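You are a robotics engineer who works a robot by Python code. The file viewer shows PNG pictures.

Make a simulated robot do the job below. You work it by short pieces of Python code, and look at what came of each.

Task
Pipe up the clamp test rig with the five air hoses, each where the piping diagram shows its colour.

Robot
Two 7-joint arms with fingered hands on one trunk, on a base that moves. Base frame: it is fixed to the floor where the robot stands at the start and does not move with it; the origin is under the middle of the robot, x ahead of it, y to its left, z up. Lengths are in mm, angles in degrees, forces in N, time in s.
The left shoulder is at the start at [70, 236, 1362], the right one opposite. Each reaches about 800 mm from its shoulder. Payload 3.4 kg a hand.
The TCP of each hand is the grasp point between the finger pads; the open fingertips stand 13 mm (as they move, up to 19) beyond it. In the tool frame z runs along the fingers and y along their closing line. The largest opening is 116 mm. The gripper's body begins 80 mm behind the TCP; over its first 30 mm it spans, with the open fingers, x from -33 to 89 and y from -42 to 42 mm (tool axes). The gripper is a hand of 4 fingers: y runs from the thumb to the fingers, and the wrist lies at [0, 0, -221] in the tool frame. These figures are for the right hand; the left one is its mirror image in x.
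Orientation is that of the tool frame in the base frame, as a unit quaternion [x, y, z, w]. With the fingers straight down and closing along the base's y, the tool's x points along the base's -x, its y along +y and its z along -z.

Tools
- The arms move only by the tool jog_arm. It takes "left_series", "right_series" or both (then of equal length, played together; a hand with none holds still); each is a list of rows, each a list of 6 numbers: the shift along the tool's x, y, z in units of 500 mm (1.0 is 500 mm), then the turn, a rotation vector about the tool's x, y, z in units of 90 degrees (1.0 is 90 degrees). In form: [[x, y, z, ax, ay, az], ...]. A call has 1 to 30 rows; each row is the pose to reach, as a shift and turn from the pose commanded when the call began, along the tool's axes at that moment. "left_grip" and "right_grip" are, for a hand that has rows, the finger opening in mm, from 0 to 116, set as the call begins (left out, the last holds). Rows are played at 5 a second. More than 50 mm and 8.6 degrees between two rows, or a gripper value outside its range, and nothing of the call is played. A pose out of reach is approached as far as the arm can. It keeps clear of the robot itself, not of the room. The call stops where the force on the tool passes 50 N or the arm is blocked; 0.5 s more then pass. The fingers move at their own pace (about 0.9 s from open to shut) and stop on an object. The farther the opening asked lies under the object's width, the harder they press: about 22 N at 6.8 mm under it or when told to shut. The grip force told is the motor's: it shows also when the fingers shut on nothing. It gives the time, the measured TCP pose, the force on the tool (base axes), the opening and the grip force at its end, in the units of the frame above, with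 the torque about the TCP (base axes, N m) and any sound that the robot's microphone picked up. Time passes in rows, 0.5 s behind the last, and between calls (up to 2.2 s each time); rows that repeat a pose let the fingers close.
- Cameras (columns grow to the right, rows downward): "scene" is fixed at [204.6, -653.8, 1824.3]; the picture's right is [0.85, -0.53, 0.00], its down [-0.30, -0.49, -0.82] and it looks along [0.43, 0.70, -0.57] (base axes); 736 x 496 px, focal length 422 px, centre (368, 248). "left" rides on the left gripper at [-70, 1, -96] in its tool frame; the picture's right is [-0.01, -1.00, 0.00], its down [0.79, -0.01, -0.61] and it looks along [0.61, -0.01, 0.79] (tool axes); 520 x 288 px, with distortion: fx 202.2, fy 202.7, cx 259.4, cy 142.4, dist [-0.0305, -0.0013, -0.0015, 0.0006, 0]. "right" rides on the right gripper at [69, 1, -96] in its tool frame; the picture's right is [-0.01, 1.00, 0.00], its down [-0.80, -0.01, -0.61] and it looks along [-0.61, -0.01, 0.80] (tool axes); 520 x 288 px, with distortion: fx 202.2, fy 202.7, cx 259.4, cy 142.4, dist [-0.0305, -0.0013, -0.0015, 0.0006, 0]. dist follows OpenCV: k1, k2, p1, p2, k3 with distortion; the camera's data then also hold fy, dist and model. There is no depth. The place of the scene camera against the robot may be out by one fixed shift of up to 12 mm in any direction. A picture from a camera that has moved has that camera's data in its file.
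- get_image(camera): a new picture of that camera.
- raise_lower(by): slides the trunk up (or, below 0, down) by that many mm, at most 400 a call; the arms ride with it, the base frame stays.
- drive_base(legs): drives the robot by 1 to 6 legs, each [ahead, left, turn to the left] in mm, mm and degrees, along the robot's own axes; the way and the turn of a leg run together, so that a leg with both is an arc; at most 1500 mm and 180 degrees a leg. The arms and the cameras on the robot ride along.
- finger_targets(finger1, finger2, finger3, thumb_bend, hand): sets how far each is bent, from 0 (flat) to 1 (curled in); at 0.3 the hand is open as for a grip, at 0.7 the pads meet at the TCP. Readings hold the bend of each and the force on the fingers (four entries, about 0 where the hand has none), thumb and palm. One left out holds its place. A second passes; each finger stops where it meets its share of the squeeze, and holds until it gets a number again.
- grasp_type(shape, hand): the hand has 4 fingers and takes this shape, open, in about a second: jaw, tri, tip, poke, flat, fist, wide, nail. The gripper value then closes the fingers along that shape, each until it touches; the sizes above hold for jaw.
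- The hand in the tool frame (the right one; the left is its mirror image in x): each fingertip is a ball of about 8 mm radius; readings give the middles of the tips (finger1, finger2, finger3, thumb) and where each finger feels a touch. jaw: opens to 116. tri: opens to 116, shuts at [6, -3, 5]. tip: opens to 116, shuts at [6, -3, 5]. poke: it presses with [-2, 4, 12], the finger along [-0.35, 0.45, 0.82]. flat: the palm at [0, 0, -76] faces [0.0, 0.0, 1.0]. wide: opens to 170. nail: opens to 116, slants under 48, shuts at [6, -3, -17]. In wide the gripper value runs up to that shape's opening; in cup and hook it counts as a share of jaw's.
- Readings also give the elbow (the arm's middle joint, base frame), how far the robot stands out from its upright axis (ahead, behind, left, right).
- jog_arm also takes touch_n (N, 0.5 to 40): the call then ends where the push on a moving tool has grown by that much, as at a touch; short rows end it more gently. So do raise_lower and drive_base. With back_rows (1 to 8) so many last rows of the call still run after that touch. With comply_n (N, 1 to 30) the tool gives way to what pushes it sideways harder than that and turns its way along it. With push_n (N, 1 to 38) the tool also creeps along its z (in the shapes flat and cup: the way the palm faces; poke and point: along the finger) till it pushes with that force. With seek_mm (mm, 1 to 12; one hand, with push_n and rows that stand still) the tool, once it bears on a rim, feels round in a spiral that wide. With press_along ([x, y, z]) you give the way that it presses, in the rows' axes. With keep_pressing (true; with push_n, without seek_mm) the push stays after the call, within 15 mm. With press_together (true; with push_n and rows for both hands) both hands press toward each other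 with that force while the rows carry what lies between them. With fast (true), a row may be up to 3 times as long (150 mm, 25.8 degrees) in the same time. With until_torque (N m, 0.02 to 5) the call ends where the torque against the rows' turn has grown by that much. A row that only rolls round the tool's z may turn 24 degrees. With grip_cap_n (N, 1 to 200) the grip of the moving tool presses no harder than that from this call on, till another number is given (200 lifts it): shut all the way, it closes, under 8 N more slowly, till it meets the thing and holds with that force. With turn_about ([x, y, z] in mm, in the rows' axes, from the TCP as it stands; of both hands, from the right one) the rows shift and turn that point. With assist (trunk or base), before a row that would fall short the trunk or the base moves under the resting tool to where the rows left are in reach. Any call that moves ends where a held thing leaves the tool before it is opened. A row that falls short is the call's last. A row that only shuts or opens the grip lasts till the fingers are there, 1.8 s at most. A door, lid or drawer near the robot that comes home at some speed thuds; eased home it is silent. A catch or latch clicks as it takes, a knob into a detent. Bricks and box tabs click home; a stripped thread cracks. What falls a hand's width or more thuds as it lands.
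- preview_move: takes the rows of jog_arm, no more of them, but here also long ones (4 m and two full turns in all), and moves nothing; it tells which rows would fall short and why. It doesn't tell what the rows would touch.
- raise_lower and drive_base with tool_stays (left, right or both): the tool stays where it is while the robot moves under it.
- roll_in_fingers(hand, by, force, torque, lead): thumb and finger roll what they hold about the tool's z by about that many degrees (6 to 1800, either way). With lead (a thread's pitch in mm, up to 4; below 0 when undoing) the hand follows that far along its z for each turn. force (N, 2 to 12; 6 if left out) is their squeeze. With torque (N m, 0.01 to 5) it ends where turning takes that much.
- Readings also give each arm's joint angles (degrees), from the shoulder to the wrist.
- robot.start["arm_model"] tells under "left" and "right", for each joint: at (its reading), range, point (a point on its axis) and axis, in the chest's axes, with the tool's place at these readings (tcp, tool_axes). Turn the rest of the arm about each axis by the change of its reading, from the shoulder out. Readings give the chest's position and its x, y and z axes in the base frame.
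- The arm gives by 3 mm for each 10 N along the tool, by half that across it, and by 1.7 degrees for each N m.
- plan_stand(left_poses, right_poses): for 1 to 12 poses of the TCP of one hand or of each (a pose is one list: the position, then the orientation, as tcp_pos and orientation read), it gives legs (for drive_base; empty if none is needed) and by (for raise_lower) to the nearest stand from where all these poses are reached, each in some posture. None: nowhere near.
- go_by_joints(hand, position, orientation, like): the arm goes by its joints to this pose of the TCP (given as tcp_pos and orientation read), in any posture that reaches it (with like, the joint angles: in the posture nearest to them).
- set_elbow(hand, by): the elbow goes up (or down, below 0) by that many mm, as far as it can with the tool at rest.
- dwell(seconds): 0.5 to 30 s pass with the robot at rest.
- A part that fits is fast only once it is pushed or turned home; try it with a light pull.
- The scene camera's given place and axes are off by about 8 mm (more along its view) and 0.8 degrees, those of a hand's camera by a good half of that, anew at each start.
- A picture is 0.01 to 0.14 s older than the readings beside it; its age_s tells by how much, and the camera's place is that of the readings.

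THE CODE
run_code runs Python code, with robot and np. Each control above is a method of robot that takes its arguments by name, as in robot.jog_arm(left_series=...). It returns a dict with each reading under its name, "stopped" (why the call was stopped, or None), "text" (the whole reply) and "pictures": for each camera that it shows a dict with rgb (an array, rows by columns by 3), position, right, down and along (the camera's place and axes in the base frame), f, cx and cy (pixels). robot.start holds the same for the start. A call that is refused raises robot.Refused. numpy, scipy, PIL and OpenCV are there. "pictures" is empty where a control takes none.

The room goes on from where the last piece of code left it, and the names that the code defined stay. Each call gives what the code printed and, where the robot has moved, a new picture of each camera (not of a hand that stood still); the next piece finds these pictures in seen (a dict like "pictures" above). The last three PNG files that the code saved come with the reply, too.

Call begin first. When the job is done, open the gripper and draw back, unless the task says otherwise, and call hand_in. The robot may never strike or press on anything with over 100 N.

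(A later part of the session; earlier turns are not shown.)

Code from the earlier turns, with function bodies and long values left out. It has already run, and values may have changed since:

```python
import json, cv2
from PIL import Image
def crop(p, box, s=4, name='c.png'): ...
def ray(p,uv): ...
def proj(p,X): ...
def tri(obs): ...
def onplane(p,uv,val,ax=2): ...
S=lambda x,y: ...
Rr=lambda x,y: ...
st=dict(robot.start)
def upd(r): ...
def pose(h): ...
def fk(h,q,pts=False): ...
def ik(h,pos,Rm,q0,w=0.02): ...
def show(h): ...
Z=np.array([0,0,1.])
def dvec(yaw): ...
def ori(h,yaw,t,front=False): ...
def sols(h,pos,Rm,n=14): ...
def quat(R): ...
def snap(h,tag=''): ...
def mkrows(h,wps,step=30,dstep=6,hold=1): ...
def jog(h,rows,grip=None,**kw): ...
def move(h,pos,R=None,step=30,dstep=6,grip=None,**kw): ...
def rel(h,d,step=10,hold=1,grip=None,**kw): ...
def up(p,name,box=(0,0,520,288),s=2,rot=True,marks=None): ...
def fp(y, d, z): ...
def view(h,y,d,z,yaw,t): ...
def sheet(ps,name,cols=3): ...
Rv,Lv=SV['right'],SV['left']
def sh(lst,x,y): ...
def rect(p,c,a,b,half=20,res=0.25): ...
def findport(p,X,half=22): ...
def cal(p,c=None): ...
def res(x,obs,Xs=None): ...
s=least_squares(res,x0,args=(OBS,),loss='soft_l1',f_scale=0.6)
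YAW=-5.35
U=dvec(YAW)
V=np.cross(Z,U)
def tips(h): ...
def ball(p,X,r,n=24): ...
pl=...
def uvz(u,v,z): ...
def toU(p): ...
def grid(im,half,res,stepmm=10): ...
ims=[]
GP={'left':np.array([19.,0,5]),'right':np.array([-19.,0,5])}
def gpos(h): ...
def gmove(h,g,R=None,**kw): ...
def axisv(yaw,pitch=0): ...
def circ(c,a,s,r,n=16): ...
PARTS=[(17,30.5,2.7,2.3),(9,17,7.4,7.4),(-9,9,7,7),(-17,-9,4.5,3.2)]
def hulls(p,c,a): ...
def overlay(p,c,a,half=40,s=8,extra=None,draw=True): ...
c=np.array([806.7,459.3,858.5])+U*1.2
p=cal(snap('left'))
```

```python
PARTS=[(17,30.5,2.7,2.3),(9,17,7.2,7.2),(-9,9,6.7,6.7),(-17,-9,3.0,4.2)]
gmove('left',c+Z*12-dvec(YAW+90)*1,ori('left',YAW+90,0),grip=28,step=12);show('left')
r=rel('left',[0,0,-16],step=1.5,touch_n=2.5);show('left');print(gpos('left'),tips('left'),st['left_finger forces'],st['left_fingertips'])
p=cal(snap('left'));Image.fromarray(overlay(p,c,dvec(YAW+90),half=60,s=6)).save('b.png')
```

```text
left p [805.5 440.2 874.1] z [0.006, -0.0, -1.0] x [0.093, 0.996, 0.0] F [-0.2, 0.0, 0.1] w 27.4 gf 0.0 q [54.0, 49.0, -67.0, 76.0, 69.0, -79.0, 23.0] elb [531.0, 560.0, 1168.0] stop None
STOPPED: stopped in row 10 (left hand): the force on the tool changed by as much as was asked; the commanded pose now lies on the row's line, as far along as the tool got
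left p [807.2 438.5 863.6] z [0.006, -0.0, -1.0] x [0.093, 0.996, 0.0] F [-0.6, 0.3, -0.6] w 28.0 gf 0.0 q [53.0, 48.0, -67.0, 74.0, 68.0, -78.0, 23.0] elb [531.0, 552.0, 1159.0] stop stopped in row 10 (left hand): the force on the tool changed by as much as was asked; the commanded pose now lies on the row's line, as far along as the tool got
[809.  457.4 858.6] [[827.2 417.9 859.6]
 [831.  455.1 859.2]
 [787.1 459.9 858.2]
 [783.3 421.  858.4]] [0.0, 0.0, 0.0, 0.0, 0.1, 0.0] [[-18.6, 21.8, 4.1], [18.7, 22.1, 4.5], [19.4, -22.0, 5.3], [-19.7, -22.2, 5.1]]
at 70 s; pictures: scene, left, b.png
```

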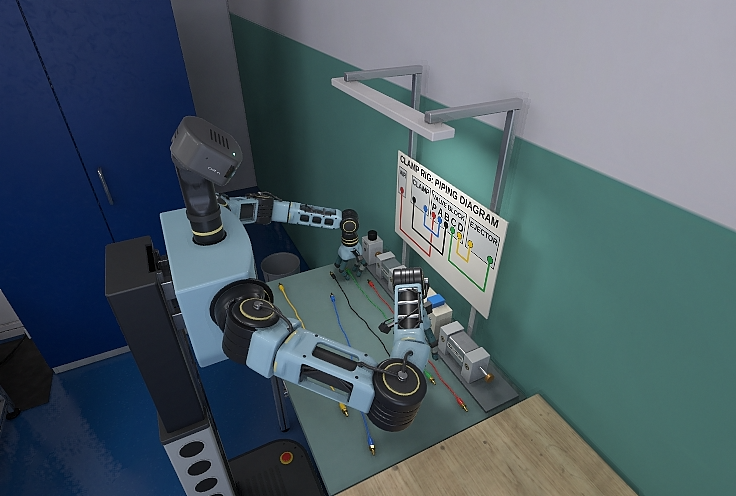

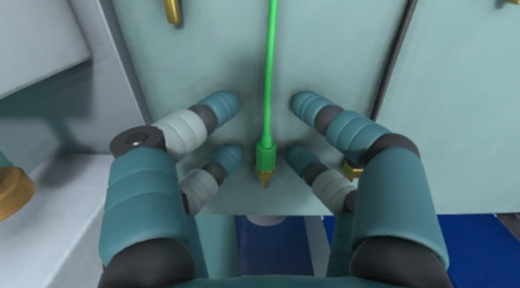

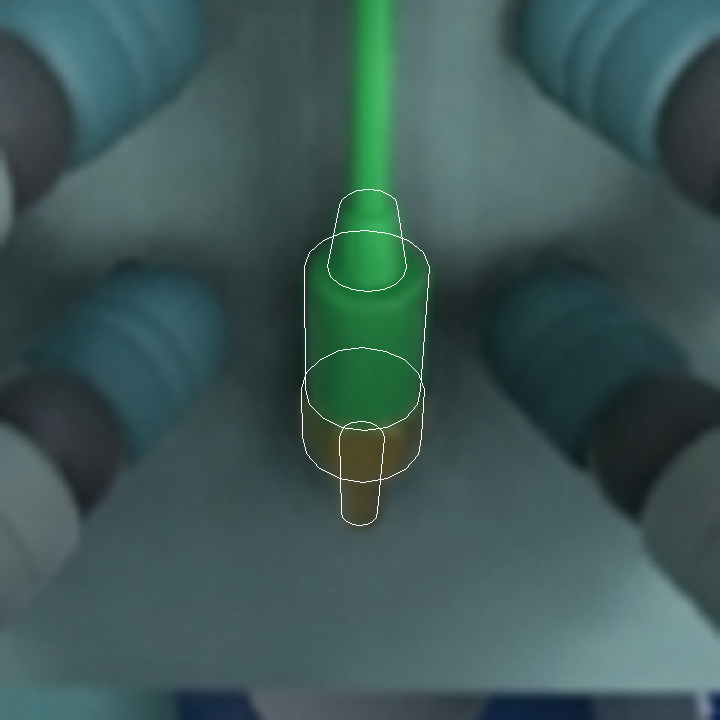

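```python
def fing(h): print(h,'w',st[h+'_width'],'gf',st[h+'_gripper_force'],'ff',st[h+'_finger forces'],'tips',st[h+'_fingertips'],'F',st[h+'_wrist_force'])
rel('left',[0,0,0.5])
jog('left',[[0]*6]*5,grip=0);fing('left')
p1=cal(snap('left'));g1=gpos('left')
rel('left',[0,0,25],step=5);fing('left');show('left')
p2=cal(snap('left'));g2=gpos('left')
a=pose('left')[1][:,0]
sheet([overlay(p1,g1,a,60,6,draw=False),overlay(p2,g2,a,60,6,draw=False),overlay(p1,g1,a,60,6),overlay(p2,g2,a,60,6)],'b.png',2)
```

```text
left w 0.3 gf 6.2 ff [0.0, 5.0, 5.1, 0.0, 0.1, 0.0] tips [[-18.5, 9.2, 5.2], [19.3, 10.8, 5.2], [19.3, -11.8, 4.7], [-19.5, -3.0, 4.7]] F [-1.0, 0.3, 2.3]
left w 0.3 gf 5.1 ff [0.0, 4.0, 4.1, 0.0, 0.1, 0.0] tips [[-18.5, 9.2, 5.2], [19.3, 10.8, 5.2], [19.3, -11.8, 4.7], [-19.4, -3.2, 4.2]] F [0.1, -0.1, -0.4]
left p [807.4 438.6 889.4] z [0.007, -0.002, -1.0] x [0.093, 0.996, -0.001] F [0.1, -0.1, -0.4] w 0.3 gf 5.1 q [54.0, 50.0, -66.0, 78.0, 69.0, -81.0, 24.0] elb [529.0, 562.0, 1170.0] stop None
at 74 s; pictures: scene, left, b.png
```

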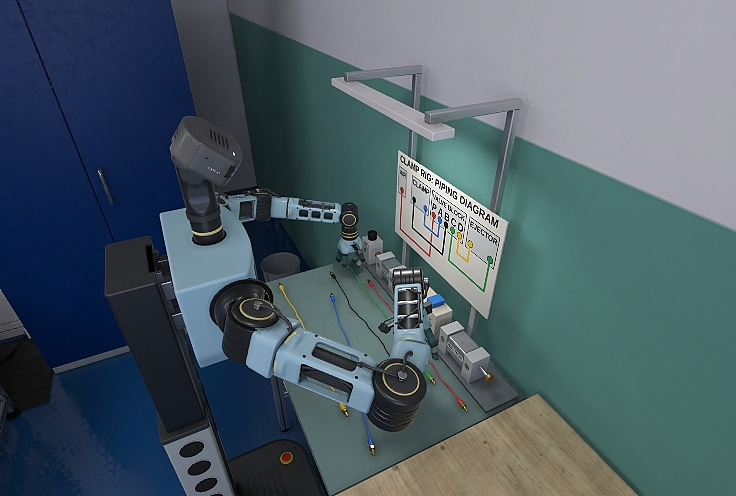

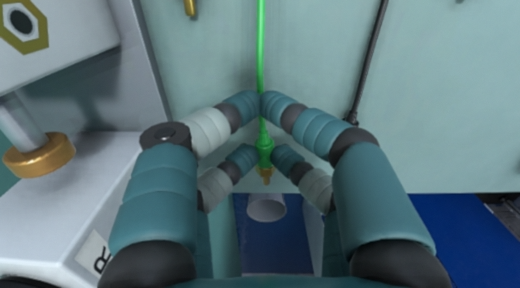

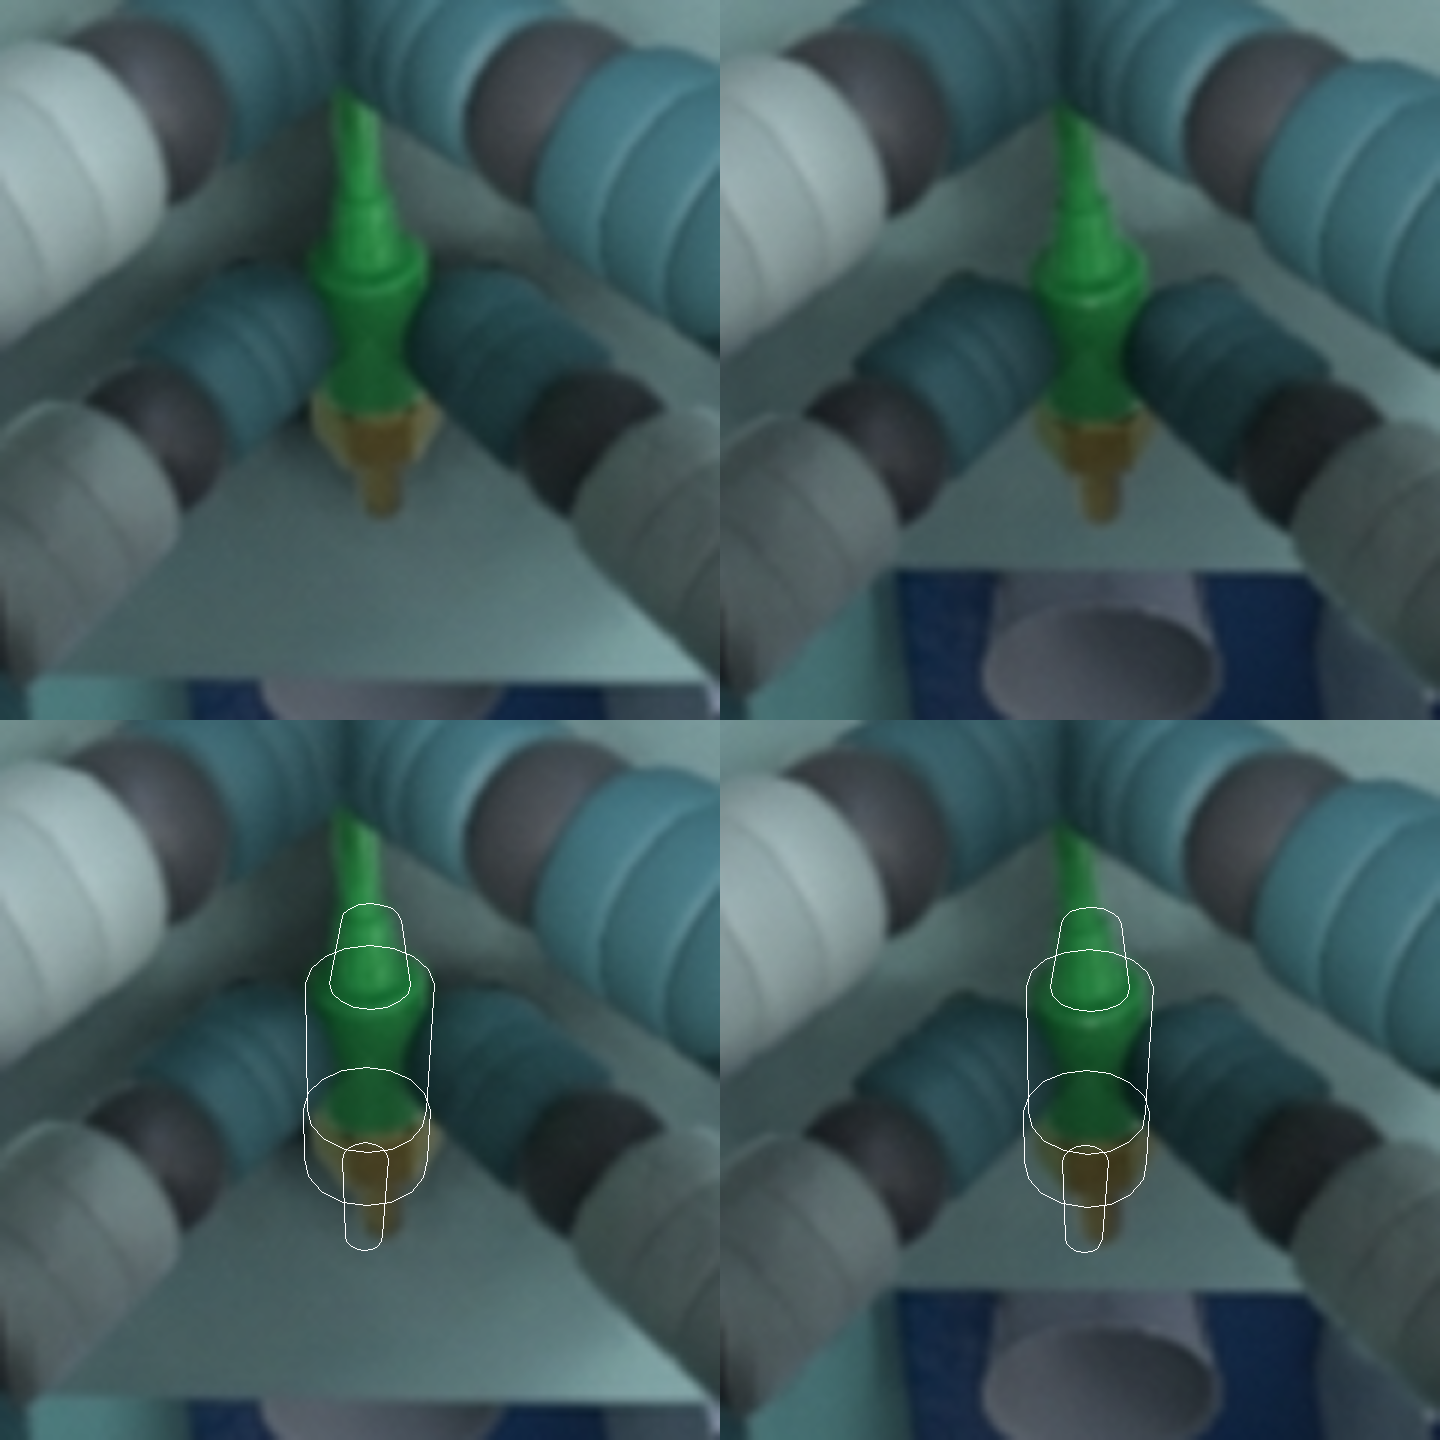

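```python
gmove('left',uvz(690,490,905),ori('left',YAW+60,0),step=15,dstep=4);fing('left')
gmove('left',uvz(660,400,920),ori('left',YAW,0),step=15,dstep=4);fing('left');show('left')
Rr_=ori('right',YAW+80,30)
tgt=gpos('left');pp=tgt-Rr_@np.array([25,0,60.])-V*45+Z*10
print(toU(pp));q,e=ik('right',pp,Rr_,st['right_joint angles']);print(q,e,fk('right',q,True)[2][[3,5]], 'cam',toU(pp+Rr_@[75,4,-103]))
```

```text
left w 0.3 gf 5.0 ff [0.0, 3.7, 4.0, 0.1, 0.0, 0.1] tips [[-18.5, 9.2, 5.2], [19.3, 10.8, 5.2], [19.3, -11.8, 4.7], [-19.4, -3.2, 4.2]] F [0.4, -0.4, -0.9]
left w 0.3 gf 4.9 ff [0.0, 3.5, 3.8, 0.0, 0.0, 0.0] tips [[-18.5, 9.2, 5.2], [19.3, 10.8, 5.2], [19.3, -11.8, 4.7], [-19.4, -3.2, 4.2]] F [-0.4, -0.8, 1.0]
left p [675.9 338.9 924.2] z [0.0, -0.0, -1.0] x [0.996, -0.09, 0.0] F [-0.4, -0.8, 1.0] w 0.3 gf 4.9 q [54.0, 59.0, -73.0, 117.0, 67.0, -85.0, -34.0] elb [504.0, 589.0, 1183.0] stop None
[658.9 347.3 993.7]
[ 70.2   6.5 -85.3  90.1  68.6 -62.3 -86.7] 0.012911868361759499 [[ 567.5 -113.2 1183.1]
 [ 659.   177.5 1185.5]] cam [ 634.7  233.3 1045.4]
at 80 s; pictures: scene, left
```

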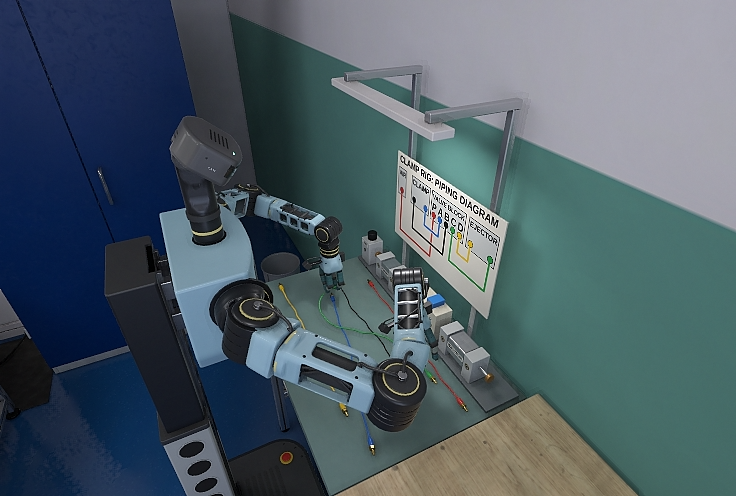

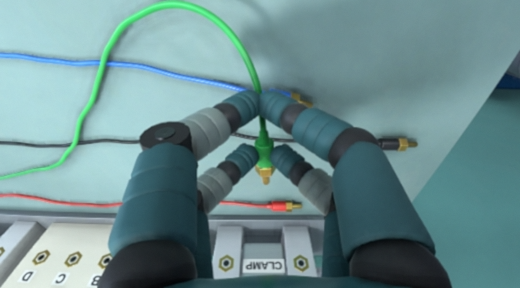

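```python
Rr_=ori('right',YAW+80,42)
pp=uvz(640,305,940)
q,e=ik('right',pp,Rr_,st['right_joint angles']);print(q,e,fk('right',q,True)[2][[3,5]], 'cam',toU(pp+Rr_@[75,4,-103]))
move('right',uvz(660,170,1000),ori('right',YAW+60,30),grip=116);show('right')
move('right',pp,Rr_,step=20);show('right')
p=cal(snap('right'));a=pose('left')[1][:,0];g=gpos('left')
ex=np.vstack([ball(p,X,8,12) for X in tips('left')[[2,3]]])
sheet([overlay(p,g,a,45,8,draw=False),overlay(p,g,a,45,8,extra=ex)],'b.png',2)
```

```text
[ 62.6  22.4 -92.1 102.4  59.7 -41.6 -86.1] 0.012936255317320509 [[ 535.4 -186.  1151.7]
 [ 626.4  101.1 1104.6]] cam [614.4 182.9 966.4]
right p [ 672.9  109.4 1001.2] z [0.291, 0.406, -0.866] x [-0.505, -0.704, -0.5] F [0.8, 0.4, -0.7] w 115.8 gf 0.0 q [68.0, 42.0, -84.0, 123.0, 60.0, -64.0, -67.0] elb [500.0, -267.0, 1197.0] stop None
right p [665.2 244.8 939.1] z [0.177, 0.643, -0.745] x [-0.195, -0.719, -0.667] F [0.0, 0.1, 0.3] w 115.8 gf 0.0 q [60.0, 23.0, -90.0, 103.0, 59.0, -43.0, -88.0] elb [528.0, -186.0, 1146.0] stop None
at 85 s; pictures: scene, right, b.png
```

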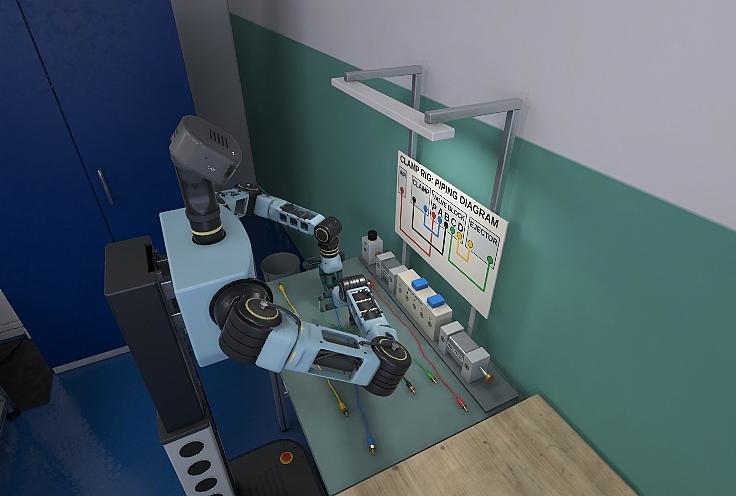

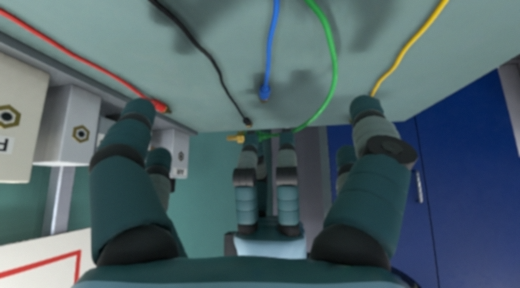

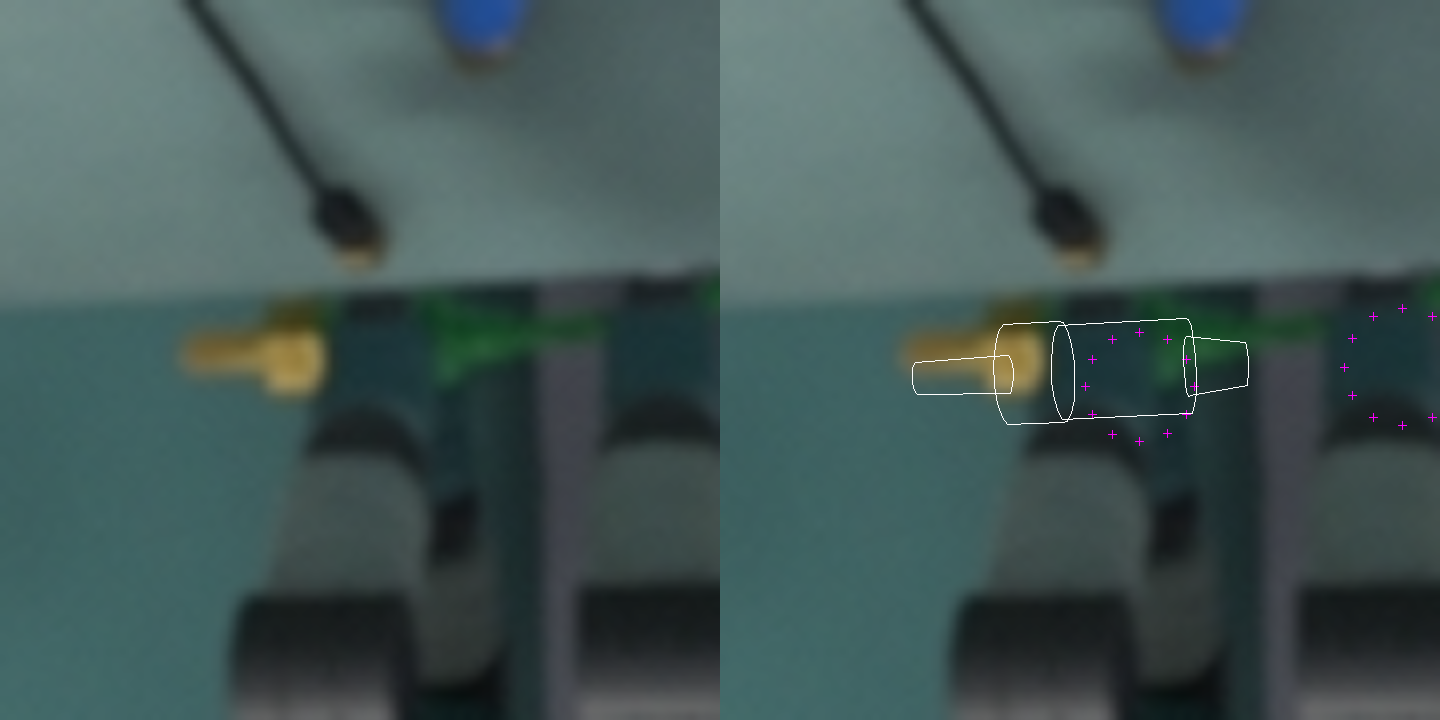

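```python
print(st['left_bend'])
r=upd(robot.finger_targets(finger2=0.8,finger3=0.8,hand='left'));print(r['text'])
p=cal(snap('right'));p2=cal(snap('left'));a=pose('left')[1][:,0];g=gpos('left')
sheet([overlay(p,g,a,45,8,draw=False),overlay(p2,g,a,45,8,draw=False)],'b.png',2)
```

```text
[0.69, 0.68, 0.68, 0.7]
clock: 86.1
left_tcp_pos: [675.5, 339.4, 924.2]
left_orientation: [0.999, -0.045, -0.001, 0.0]
left_wrist_force: [0.0, -0.2, -0.5]
left_mean force: [-0.27, -0.17, -0.35]
left_torque: [0.05, 0.04, 0.01]
left_width: 0.3
left_gripper_force: 5.4
left_shape: fingers
left_bend: [0.7, 0.68, 0.68, 0.7]
left_finger forces: [0.0, 5.2, 5.4, 0.1, 0.0, 0.0]
left_fingertips: [[-18.5, 9.2, 5.2], [17.9, 9.7, 4.5], [19.0, -10.6, 3.8], [-18.4, -3.4, 5.4]]
left_touch: [-, [18.2, 4.5, 6.9], [19.0, -5.7, 7.0], -]
left_joint angles: [54.1, 58.5, -73.4, 116.7, 67.2, -85.3, -33.9]
left_elbow: [506.4, 589.2, 1182.3]
right_tcp_pos: [665.2, 244.9, 939.2]
right_orientation: [-0.567, 0.742, 0.216, 0.284]
right_wrist_force: [-0.3, -0.3, 0.6]
right_mean force: [0.15, 0.08, -0.06]
right_torque: [0.0, 0.03, -0.05]
right_width: 115.8
right_gripper_force: 0.0
right_shape: jaw
right_bend: [0.3, 0.3, 0.3, 0.29]
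right_finger forces: [0.0, 0.1, 0.0, 0.0, 0.1, 0.0]
right_fingertips: [[19.2, 65.7, 3.9], [-18.9, 66.6, 5.1], [-18.9, -66.1, 4.8], [18.8, -65.7, 5.1]]
right_joint angles: [60.1, 22.8, -89.6, 102.8, 59.1, -43.4, -88.0]
right_elbow: [528.4, -186.3, 1146.5]
trunk travel left (down, up): [-780.0, 160.0]
robot x, y, heading: [258.6, 154.8, -4.7]
stands out: [479.0, 263.0, 525.0, 368.0]
chest position: [262.2, 154.3, 1273.5]
chest axes: [[0.9964, -0.0844, -0.0026], [0.0844, 0.9964, -0.0009], [0.0026, 0.0006, 1.0]]
at 86 s; pictures: scene, b.png
```

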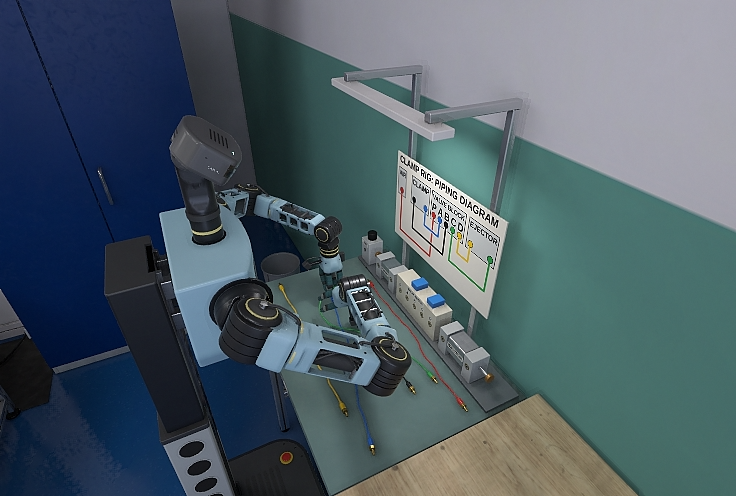

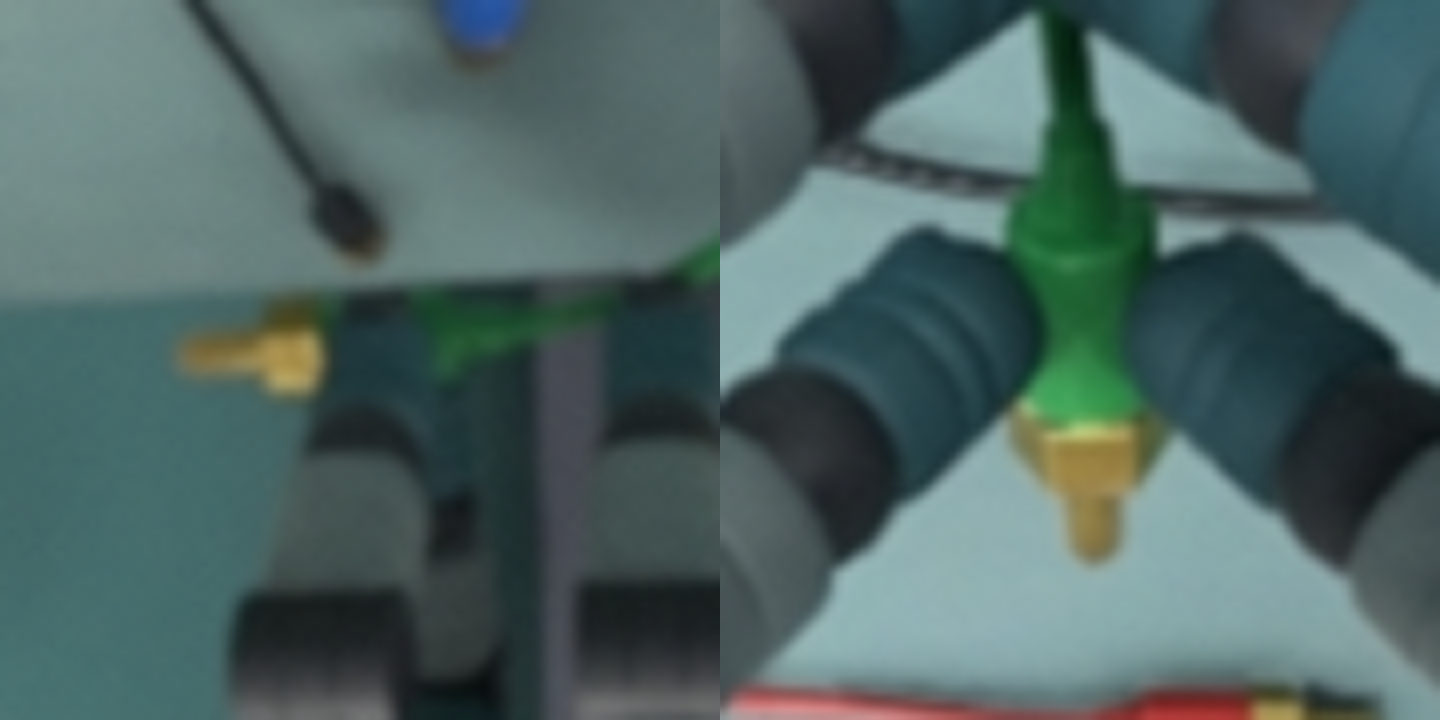

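```python
move('right',uvz(660,170,1000),ori('right',YAW+60,30));move('right',uvz(690,0,1020),ori('right',YAW,10))
gmove('left',uvz(640,480,890),ori('left',YAW+80,0),step=15,dstep=4)
gmove('left',uvz(640,510,872),ori('left',YAW+95,0),step=15,dstep=4);fing('left')
p=cal(snap('left'));up(p,'a.png')
```

```text
left w 0.3 gf 5.0 ff [0.0, 5.1, 5.1, 0.1, 0.1, 0.0] tips [[-18.5, 9.2, 5.2], [17.9, 9.7, 4.5], [19.0, -10.6, 3.8], [-18.4, -3.4, 5.4]] F [-0.2, -0.4, -0.4]
at 97 s; pictures: scene, right, left, a.png
```

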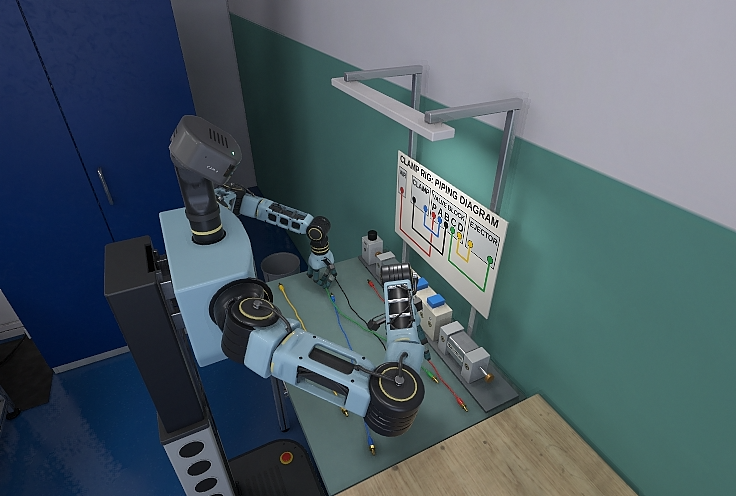

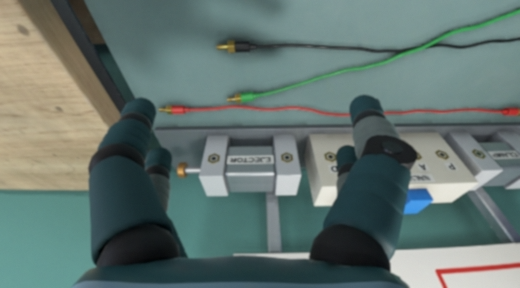

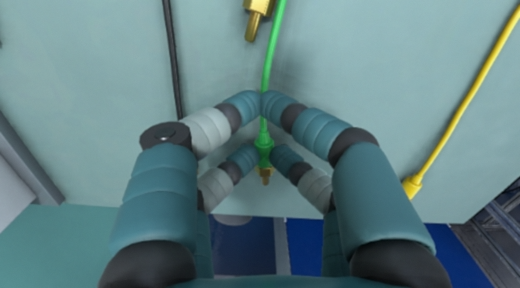

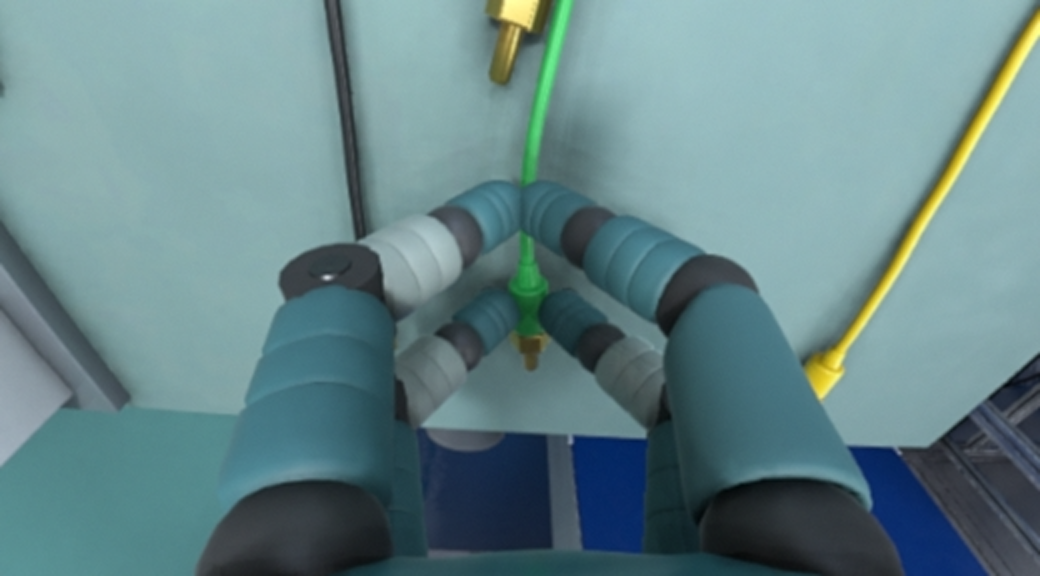

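```python
gmove('left',uvz(640,510,866),ori('left',YAW+95,-2),step=10)
r=rel('left',[0,0,-10],step=1.5,touch_n=2);print(toU(gpos('left')))
jog('left',[[0]*6]*4,grip=26);fing('left');print(st['left_shape'])
r=jog('left',[[0]*6]*8,push_n=4);fing('left');print(toU(gpos('left')))
p0_=cal(snap('left'));g0=gpos('left')
r=jog('left',[[0]*6]*8,grip=0,push_n=4);fing('left');print(toU(gpos('left')),st.get('left_touch'))
p1=cal(snap('left'));g1=gpos('left');a=pose('left')[1][:,0]
sheet([overlay(p0_,g0,a,45,8,draw=False),overlay(p1,g1,a,45,8,draw=False)],'b.png',2)
```

```text
STOPPED: stopped in row 5 (left hand): the force on the tool changed by as much as was asked; the commanded pose now lies on the row's line, as far along as the tool got
[640.1 511.  861.9]
left w 26.1 gf 0.0 ff [0.0, 0.0, 0.1, 0.1, 0.0, 0.2] tips [[-18.6, 20.3, 4.1], [19.5, 20.2, 4.2], [19.5, -21.5, 4.2], [-19.1, -20.7, 5.0]] F [0.9, 0.8, 0.7]
jaw
left w 26.6 gf 0.1 ff [0.0, 1.3, 2.8, 0.0, 0.1, 0.0] tips [[-18.6, 20.3, 4.1], [19.5, 20.2, 4.2], [18.8, -21.5, 3.7], [-19.1, -20.7, 5.0]] F [-0.5, -0.9, 4.8]
[639.6 510.1 857.5]
left w 0.2 gf 12.6 ff [0.1, 10.0, 11.4, 0.1, 0.0, 0.0] tips [[-19.6, 8.9, 5.5], [19.0, 11.1, 4.0], [18.7, -11.0, 4.1], [-18.7, -5.5, 6.3]] F [-1.3, 0.2, 4.3]
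[640.1 509.8 860.2] [None, [18.3, 6.9, 6.2], [19.9, -6.1, 6.4], None]
at 105 s; pictures: scene, left, b.png
```

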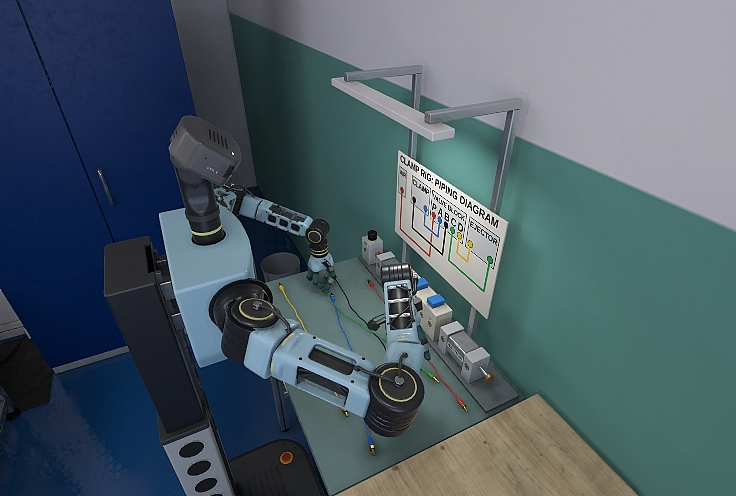

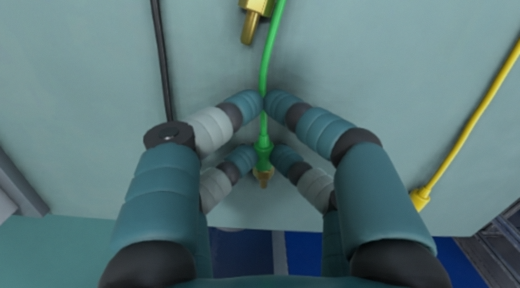

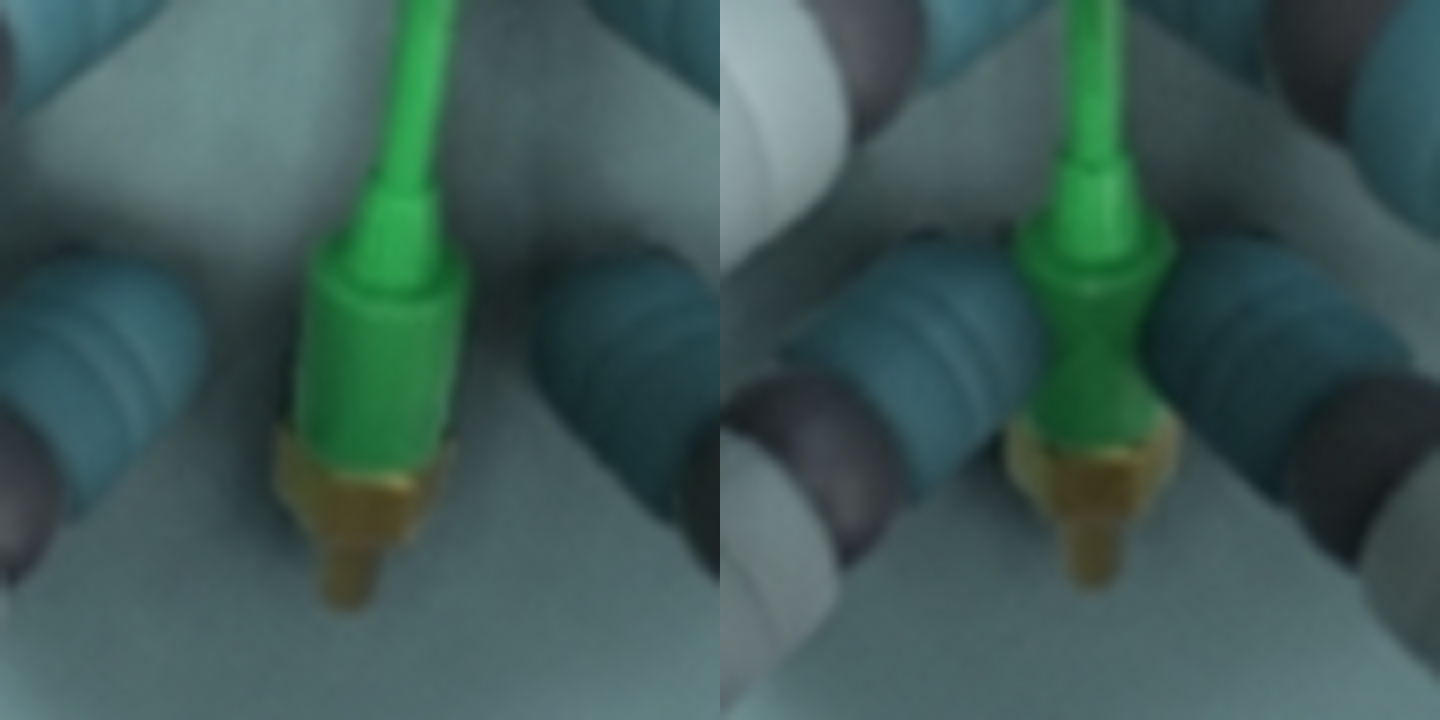

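```python
rel('left',[0,0,20],step=5);fing('left');print(st.get('left_touch'))
r=upd(robot.dwell(seconds=3));fing('left');print(st.get('left_touch'))
p2=cal(snap('left'));g2=gpos('left')
sheet([overlay(p1,g1,a,45,8,draw=False),overlay(p2,g2,a,45,8,draw=False)],'b.png',2)
```

```text
left w 0.2 gf 4.6 ff [0.0, 4.3, 4.4, 0.1, 0.0, 0.0] tips [[-19.6, 8.9, 5.5], [18.8, 11.5, 3.6], [18.9, -11.5, 5.2], [-18.7, -5.5, 6.3]] F [-0.8, 0.0, -0.5]
[None, [18.5, 6.5, 7.1], [18.4, -6.3, 6.5], None]
left w 0.2 gf 4.9 ff [0.0, 4.3, 4.3, 0.1, 0.1, 0.1] tips [[-19.6, 8.9, 5.5], [18.8, 11.5, 3.6], [18.9, -11.5, 5.2], [-18.7, -5.5, 6.3]] F [-0.4, -0.3, -0.9]
[None, [18.6, 7.0, 7.1], [19.6, -5.6, 6.3], None]
at 110 s; pictures: scene, left, b.png
```

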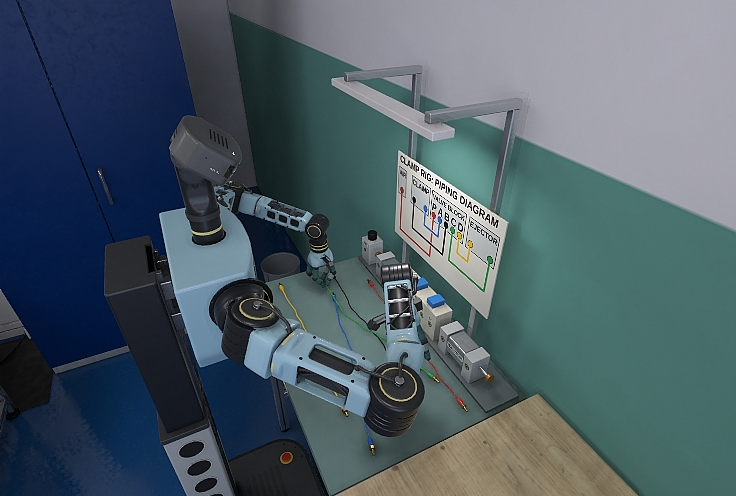

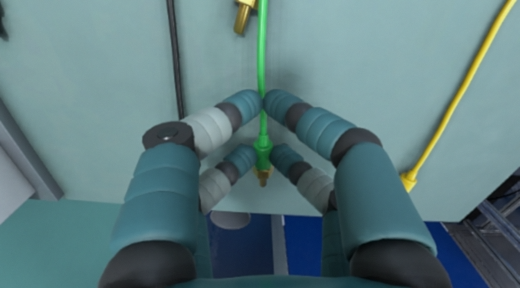

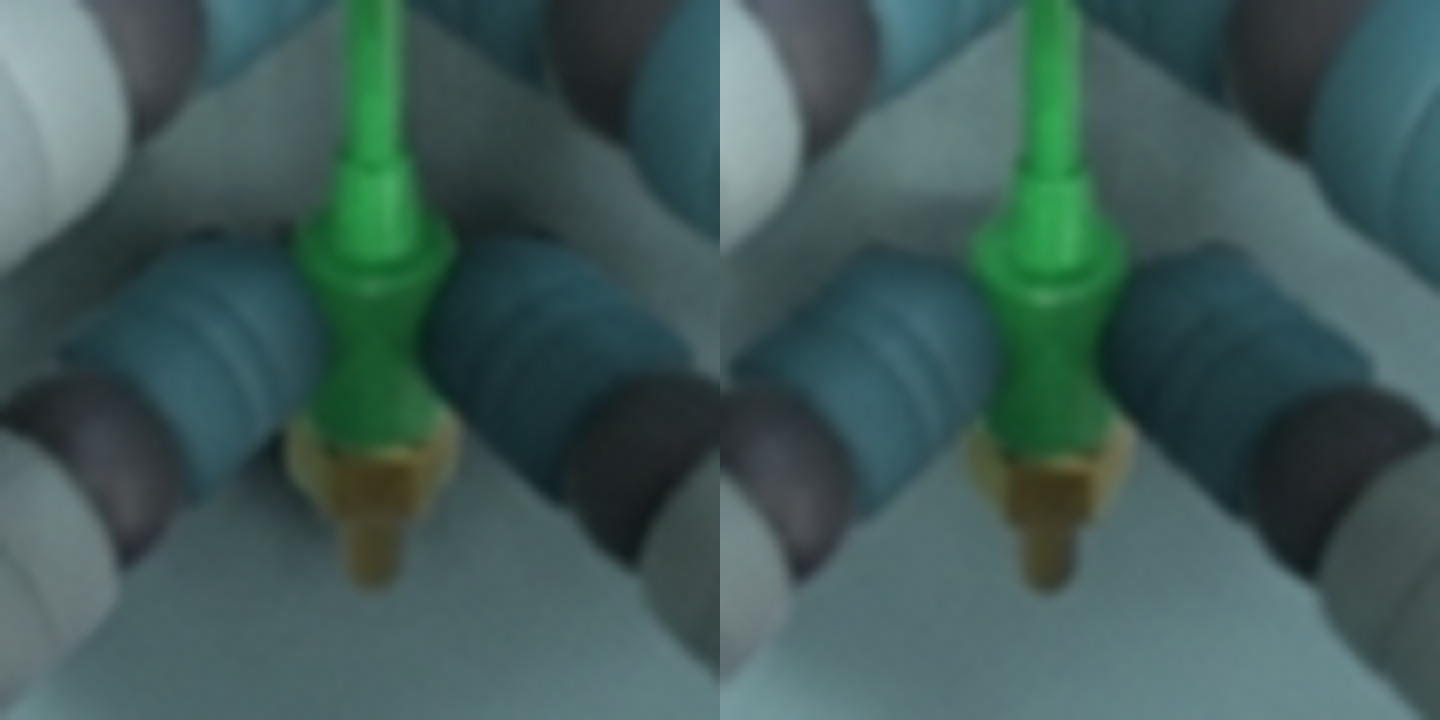

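```python
rel('left',[0,0,-15],step=5)
r=rel('left',[0,0,-10],step=1.5,touch_n=2);print(toU(gpos('left')))
jog('left',[[0]*6]*4,grip=26)
rel('left',[0,0,45],step=10)
upd(robot.grasp_type(shape='nail',hand='left'));fing('left')
ims=[]
for w in (48,34,24,14,6,0):
    jog('left',[[0]*6]*3,grip=w);fing('left');ims.append(snap('left'))
sheet(ims,'a.png',3)
jog('left',[[0]*6]*3,grip=26)
```

```text
STOPPED: stopped in row 5 (left hand): the force on the tool changed by as much as was asked; the commanded pose now lies on the row's line, as far along as the tool got
[639.5 510.5 860.8]
left w 113.7 gf 0.0 ff [0.0, 0.0, 0.0, 0.1, 0.0, 0.0] tips [[-19.1, 63.1, 4.5], [18.5, 63.2, 5.3], [18.8, -64.6, 4.9], [-18.7, -64.9, 4.7]] F [-0.1, -0.2, 0.0]
left w 48.1 gf 0.0 ff [0.1, 0.0, 0.1, 0.1, 0.1, 0.0] tips [[-18.3, 29.1, -12.8], [18.6, 28.5, -13.3], [19.1, -29.3, -12.8], [-19.2, -28.2, -13.7]] F [0.7, -0.1, 0.6]
left w 33.9 gf 0.1 ff [0.0, 0.0, 0.1, 0.1, 0.0, 0.0] tips [[-18.3, 23.7, -17.5], [19.8, 24.0, -16.6], [18.8, -23.6, -16.6], [-19.7, -24.5, -17.5]] F [0.7, -0.6, 0.6]
left w 24.3 gf 0.1 ff [0.0, 0.0, 0.0, 0.1, 0.1, 0.1] tips [[-19.2, 19.4, -18.0], [19.4, 20.3, -17.6], [19.3, -20.4, -18.2], [-19.5, -19.9, -16.9]] F [-0.5, -0.1, 0.5]
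left w 14.6 gf 0.2 ff [0.0, 0.0, 0.1, 0.0, 0.0, 0.0] tips [[-19.3, 14.7, -18.0], [18.9, 14.8, -18.4], [19.1, -15.1, -17.5], [-18.9, -15.1, -17.3]] F [0.2, 0.3, -0.6]
left w 6.6 gf 0.1 ff [0.0, 0.1, 0.1, 0.0, 0.0, 0.0] tips [[-19.0, 9.7, -17.4], [19.3, 11.3, -18.3], [19.1, -11.0, -18.7], [-18.7, -11.0, -18.5]] F [0.0, -0.5, -0.1]
left w 0.0 gf 21.8 ff [0.0, 0.0, 0.0, 0.0, 0.0, 0.0] tips [[-18.7, 5.1, -19.3], [19.3, 5.6, -17.6], [19.1, -5.2, -17.5], [-19.4, -5.3, -18.4]] F [0.4, 0.6, -0.1]
at 127 s; pictures: scene, left, a.png
```

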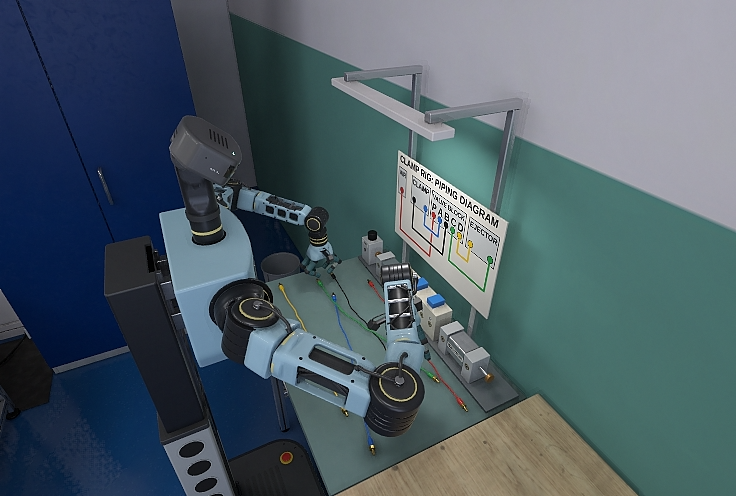

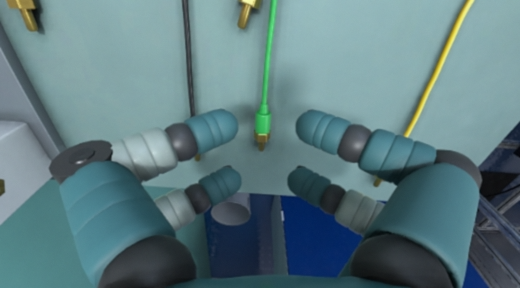

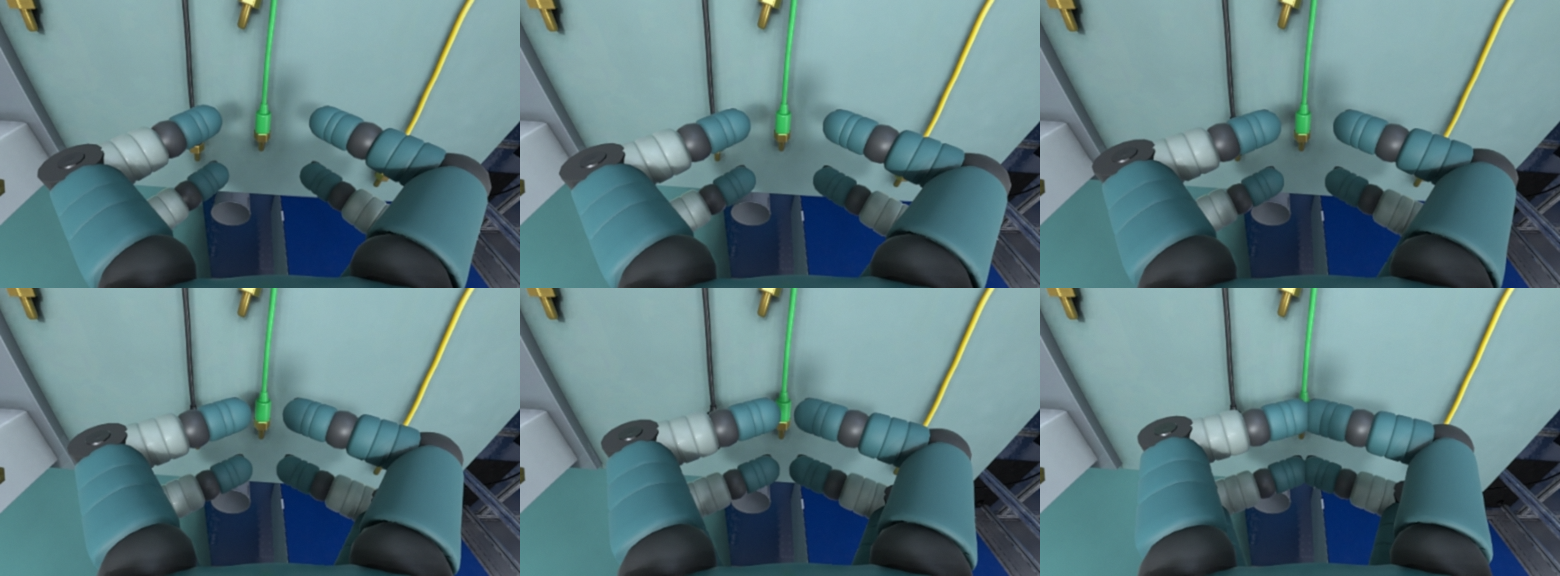

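```python
GP['left']=np.array([19.,0,-18])
p=cal(snap('left'));cc=onplane(p,(262.5,122.5),857.3);print(toU(cc))
im0=overlay(p,cc,dvec(YAW+96),45,8)
gmove('left',cc+Z*8,ori('left',YAW+96,-2),step=10)
r=rel('left',[0,0,-12],step=1.5,touch_n=2);print(toU(gpos('left')))
r=jog('left',[[0]*6]*5,push_n=3);fing('left');print(toU(gpos('left')))
r=jog('left',[[0]*6]*8,grip=0,push_n=3);fing('left');print(toU(gpos('left')),st.get('left_touch'))
p1=cal(snap('left'));g1=gpos('left');a=pose('left')[1][:,0]
rel('left',[0,0,20],step=5);fing('left');print(st.get('left_touch'))
r=upd(robot.dwell(seconds=2));fing('left');print(st.get('left_touch'))
p2=cal(snap('left'));g2=gpos('left')
sheet([im0,overlay(p1,g1,a,45,8,draw=False),overlay(p2,g2,a,45,8,draw=False),overlay(p2,g2,a,45,8)],'b.png',2)
```

```text
[638.3 513.7 857.3]
STOPPED: stopped in row 6 (left hand): the force on the tool changed by as much as was asked; the commanded pose now lies on the row's line, as far along as the tool got
[636.6 514.2 860.1]
left w 26.4 gf 0.1 ff [0.0, 2.1, 2.1, 0.0, 0.0, 0.0] tips [[-18.8, 20.9, -17.3], [18.9, 21.0, -18.8], [18.8, -20.7, -17.9], [-18.9, -21.5, -18.1]] F [0.4, -0.3, 4.0]
[637.4 515.2 860.1]
left w 0.0 gf 21.8 ff [0.0, 19.4, 20.3, 0.0, 0.1, 0.0] tips [[-18.6, 6.0, -17.6], [19.2, 11.6, -19.0], [18.6, -11.2, -19.0], [-19.1, -4.9, -18.5]] F [-0.5, 0.7, 2.8]
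[636.6 513.9 858.6] [None, [17.9, 6.3, -18.1], [19.5, -5.8, -18.0], None]
left w 0.0 gf 22.1 ff [0.1, 17.5, 17.6, 0.1, 0.0, 0.0] tips [[-18.6, 6.0, -17.6], [19.2, 11.6, -19.0], [18.6, -11.2, -19.0], [-19.1, -4.9, -18.5]] F [0.2, 0.0, -0.1]
[None, [19.6, 6.8, -16.8], [18.7, -7.0, -16.6], None]
left w 0.0 gf 22.0 ff [0.0, 17.5, 17.6, 0.0, 0.1, 0.0] tips [[-18.6, 6.0, -17.6], [19.2, 11.6, -19.0], [18.6, -11.2, -19.0], [-19.1, -4.9, -18.5]] F [-0.6, 0.8, -0.6]
[None, [18.8, 5.7, -16.1], [19.0, -5.9, -17.6], None]
at 139 s; pictures: scene, left, b.png
```

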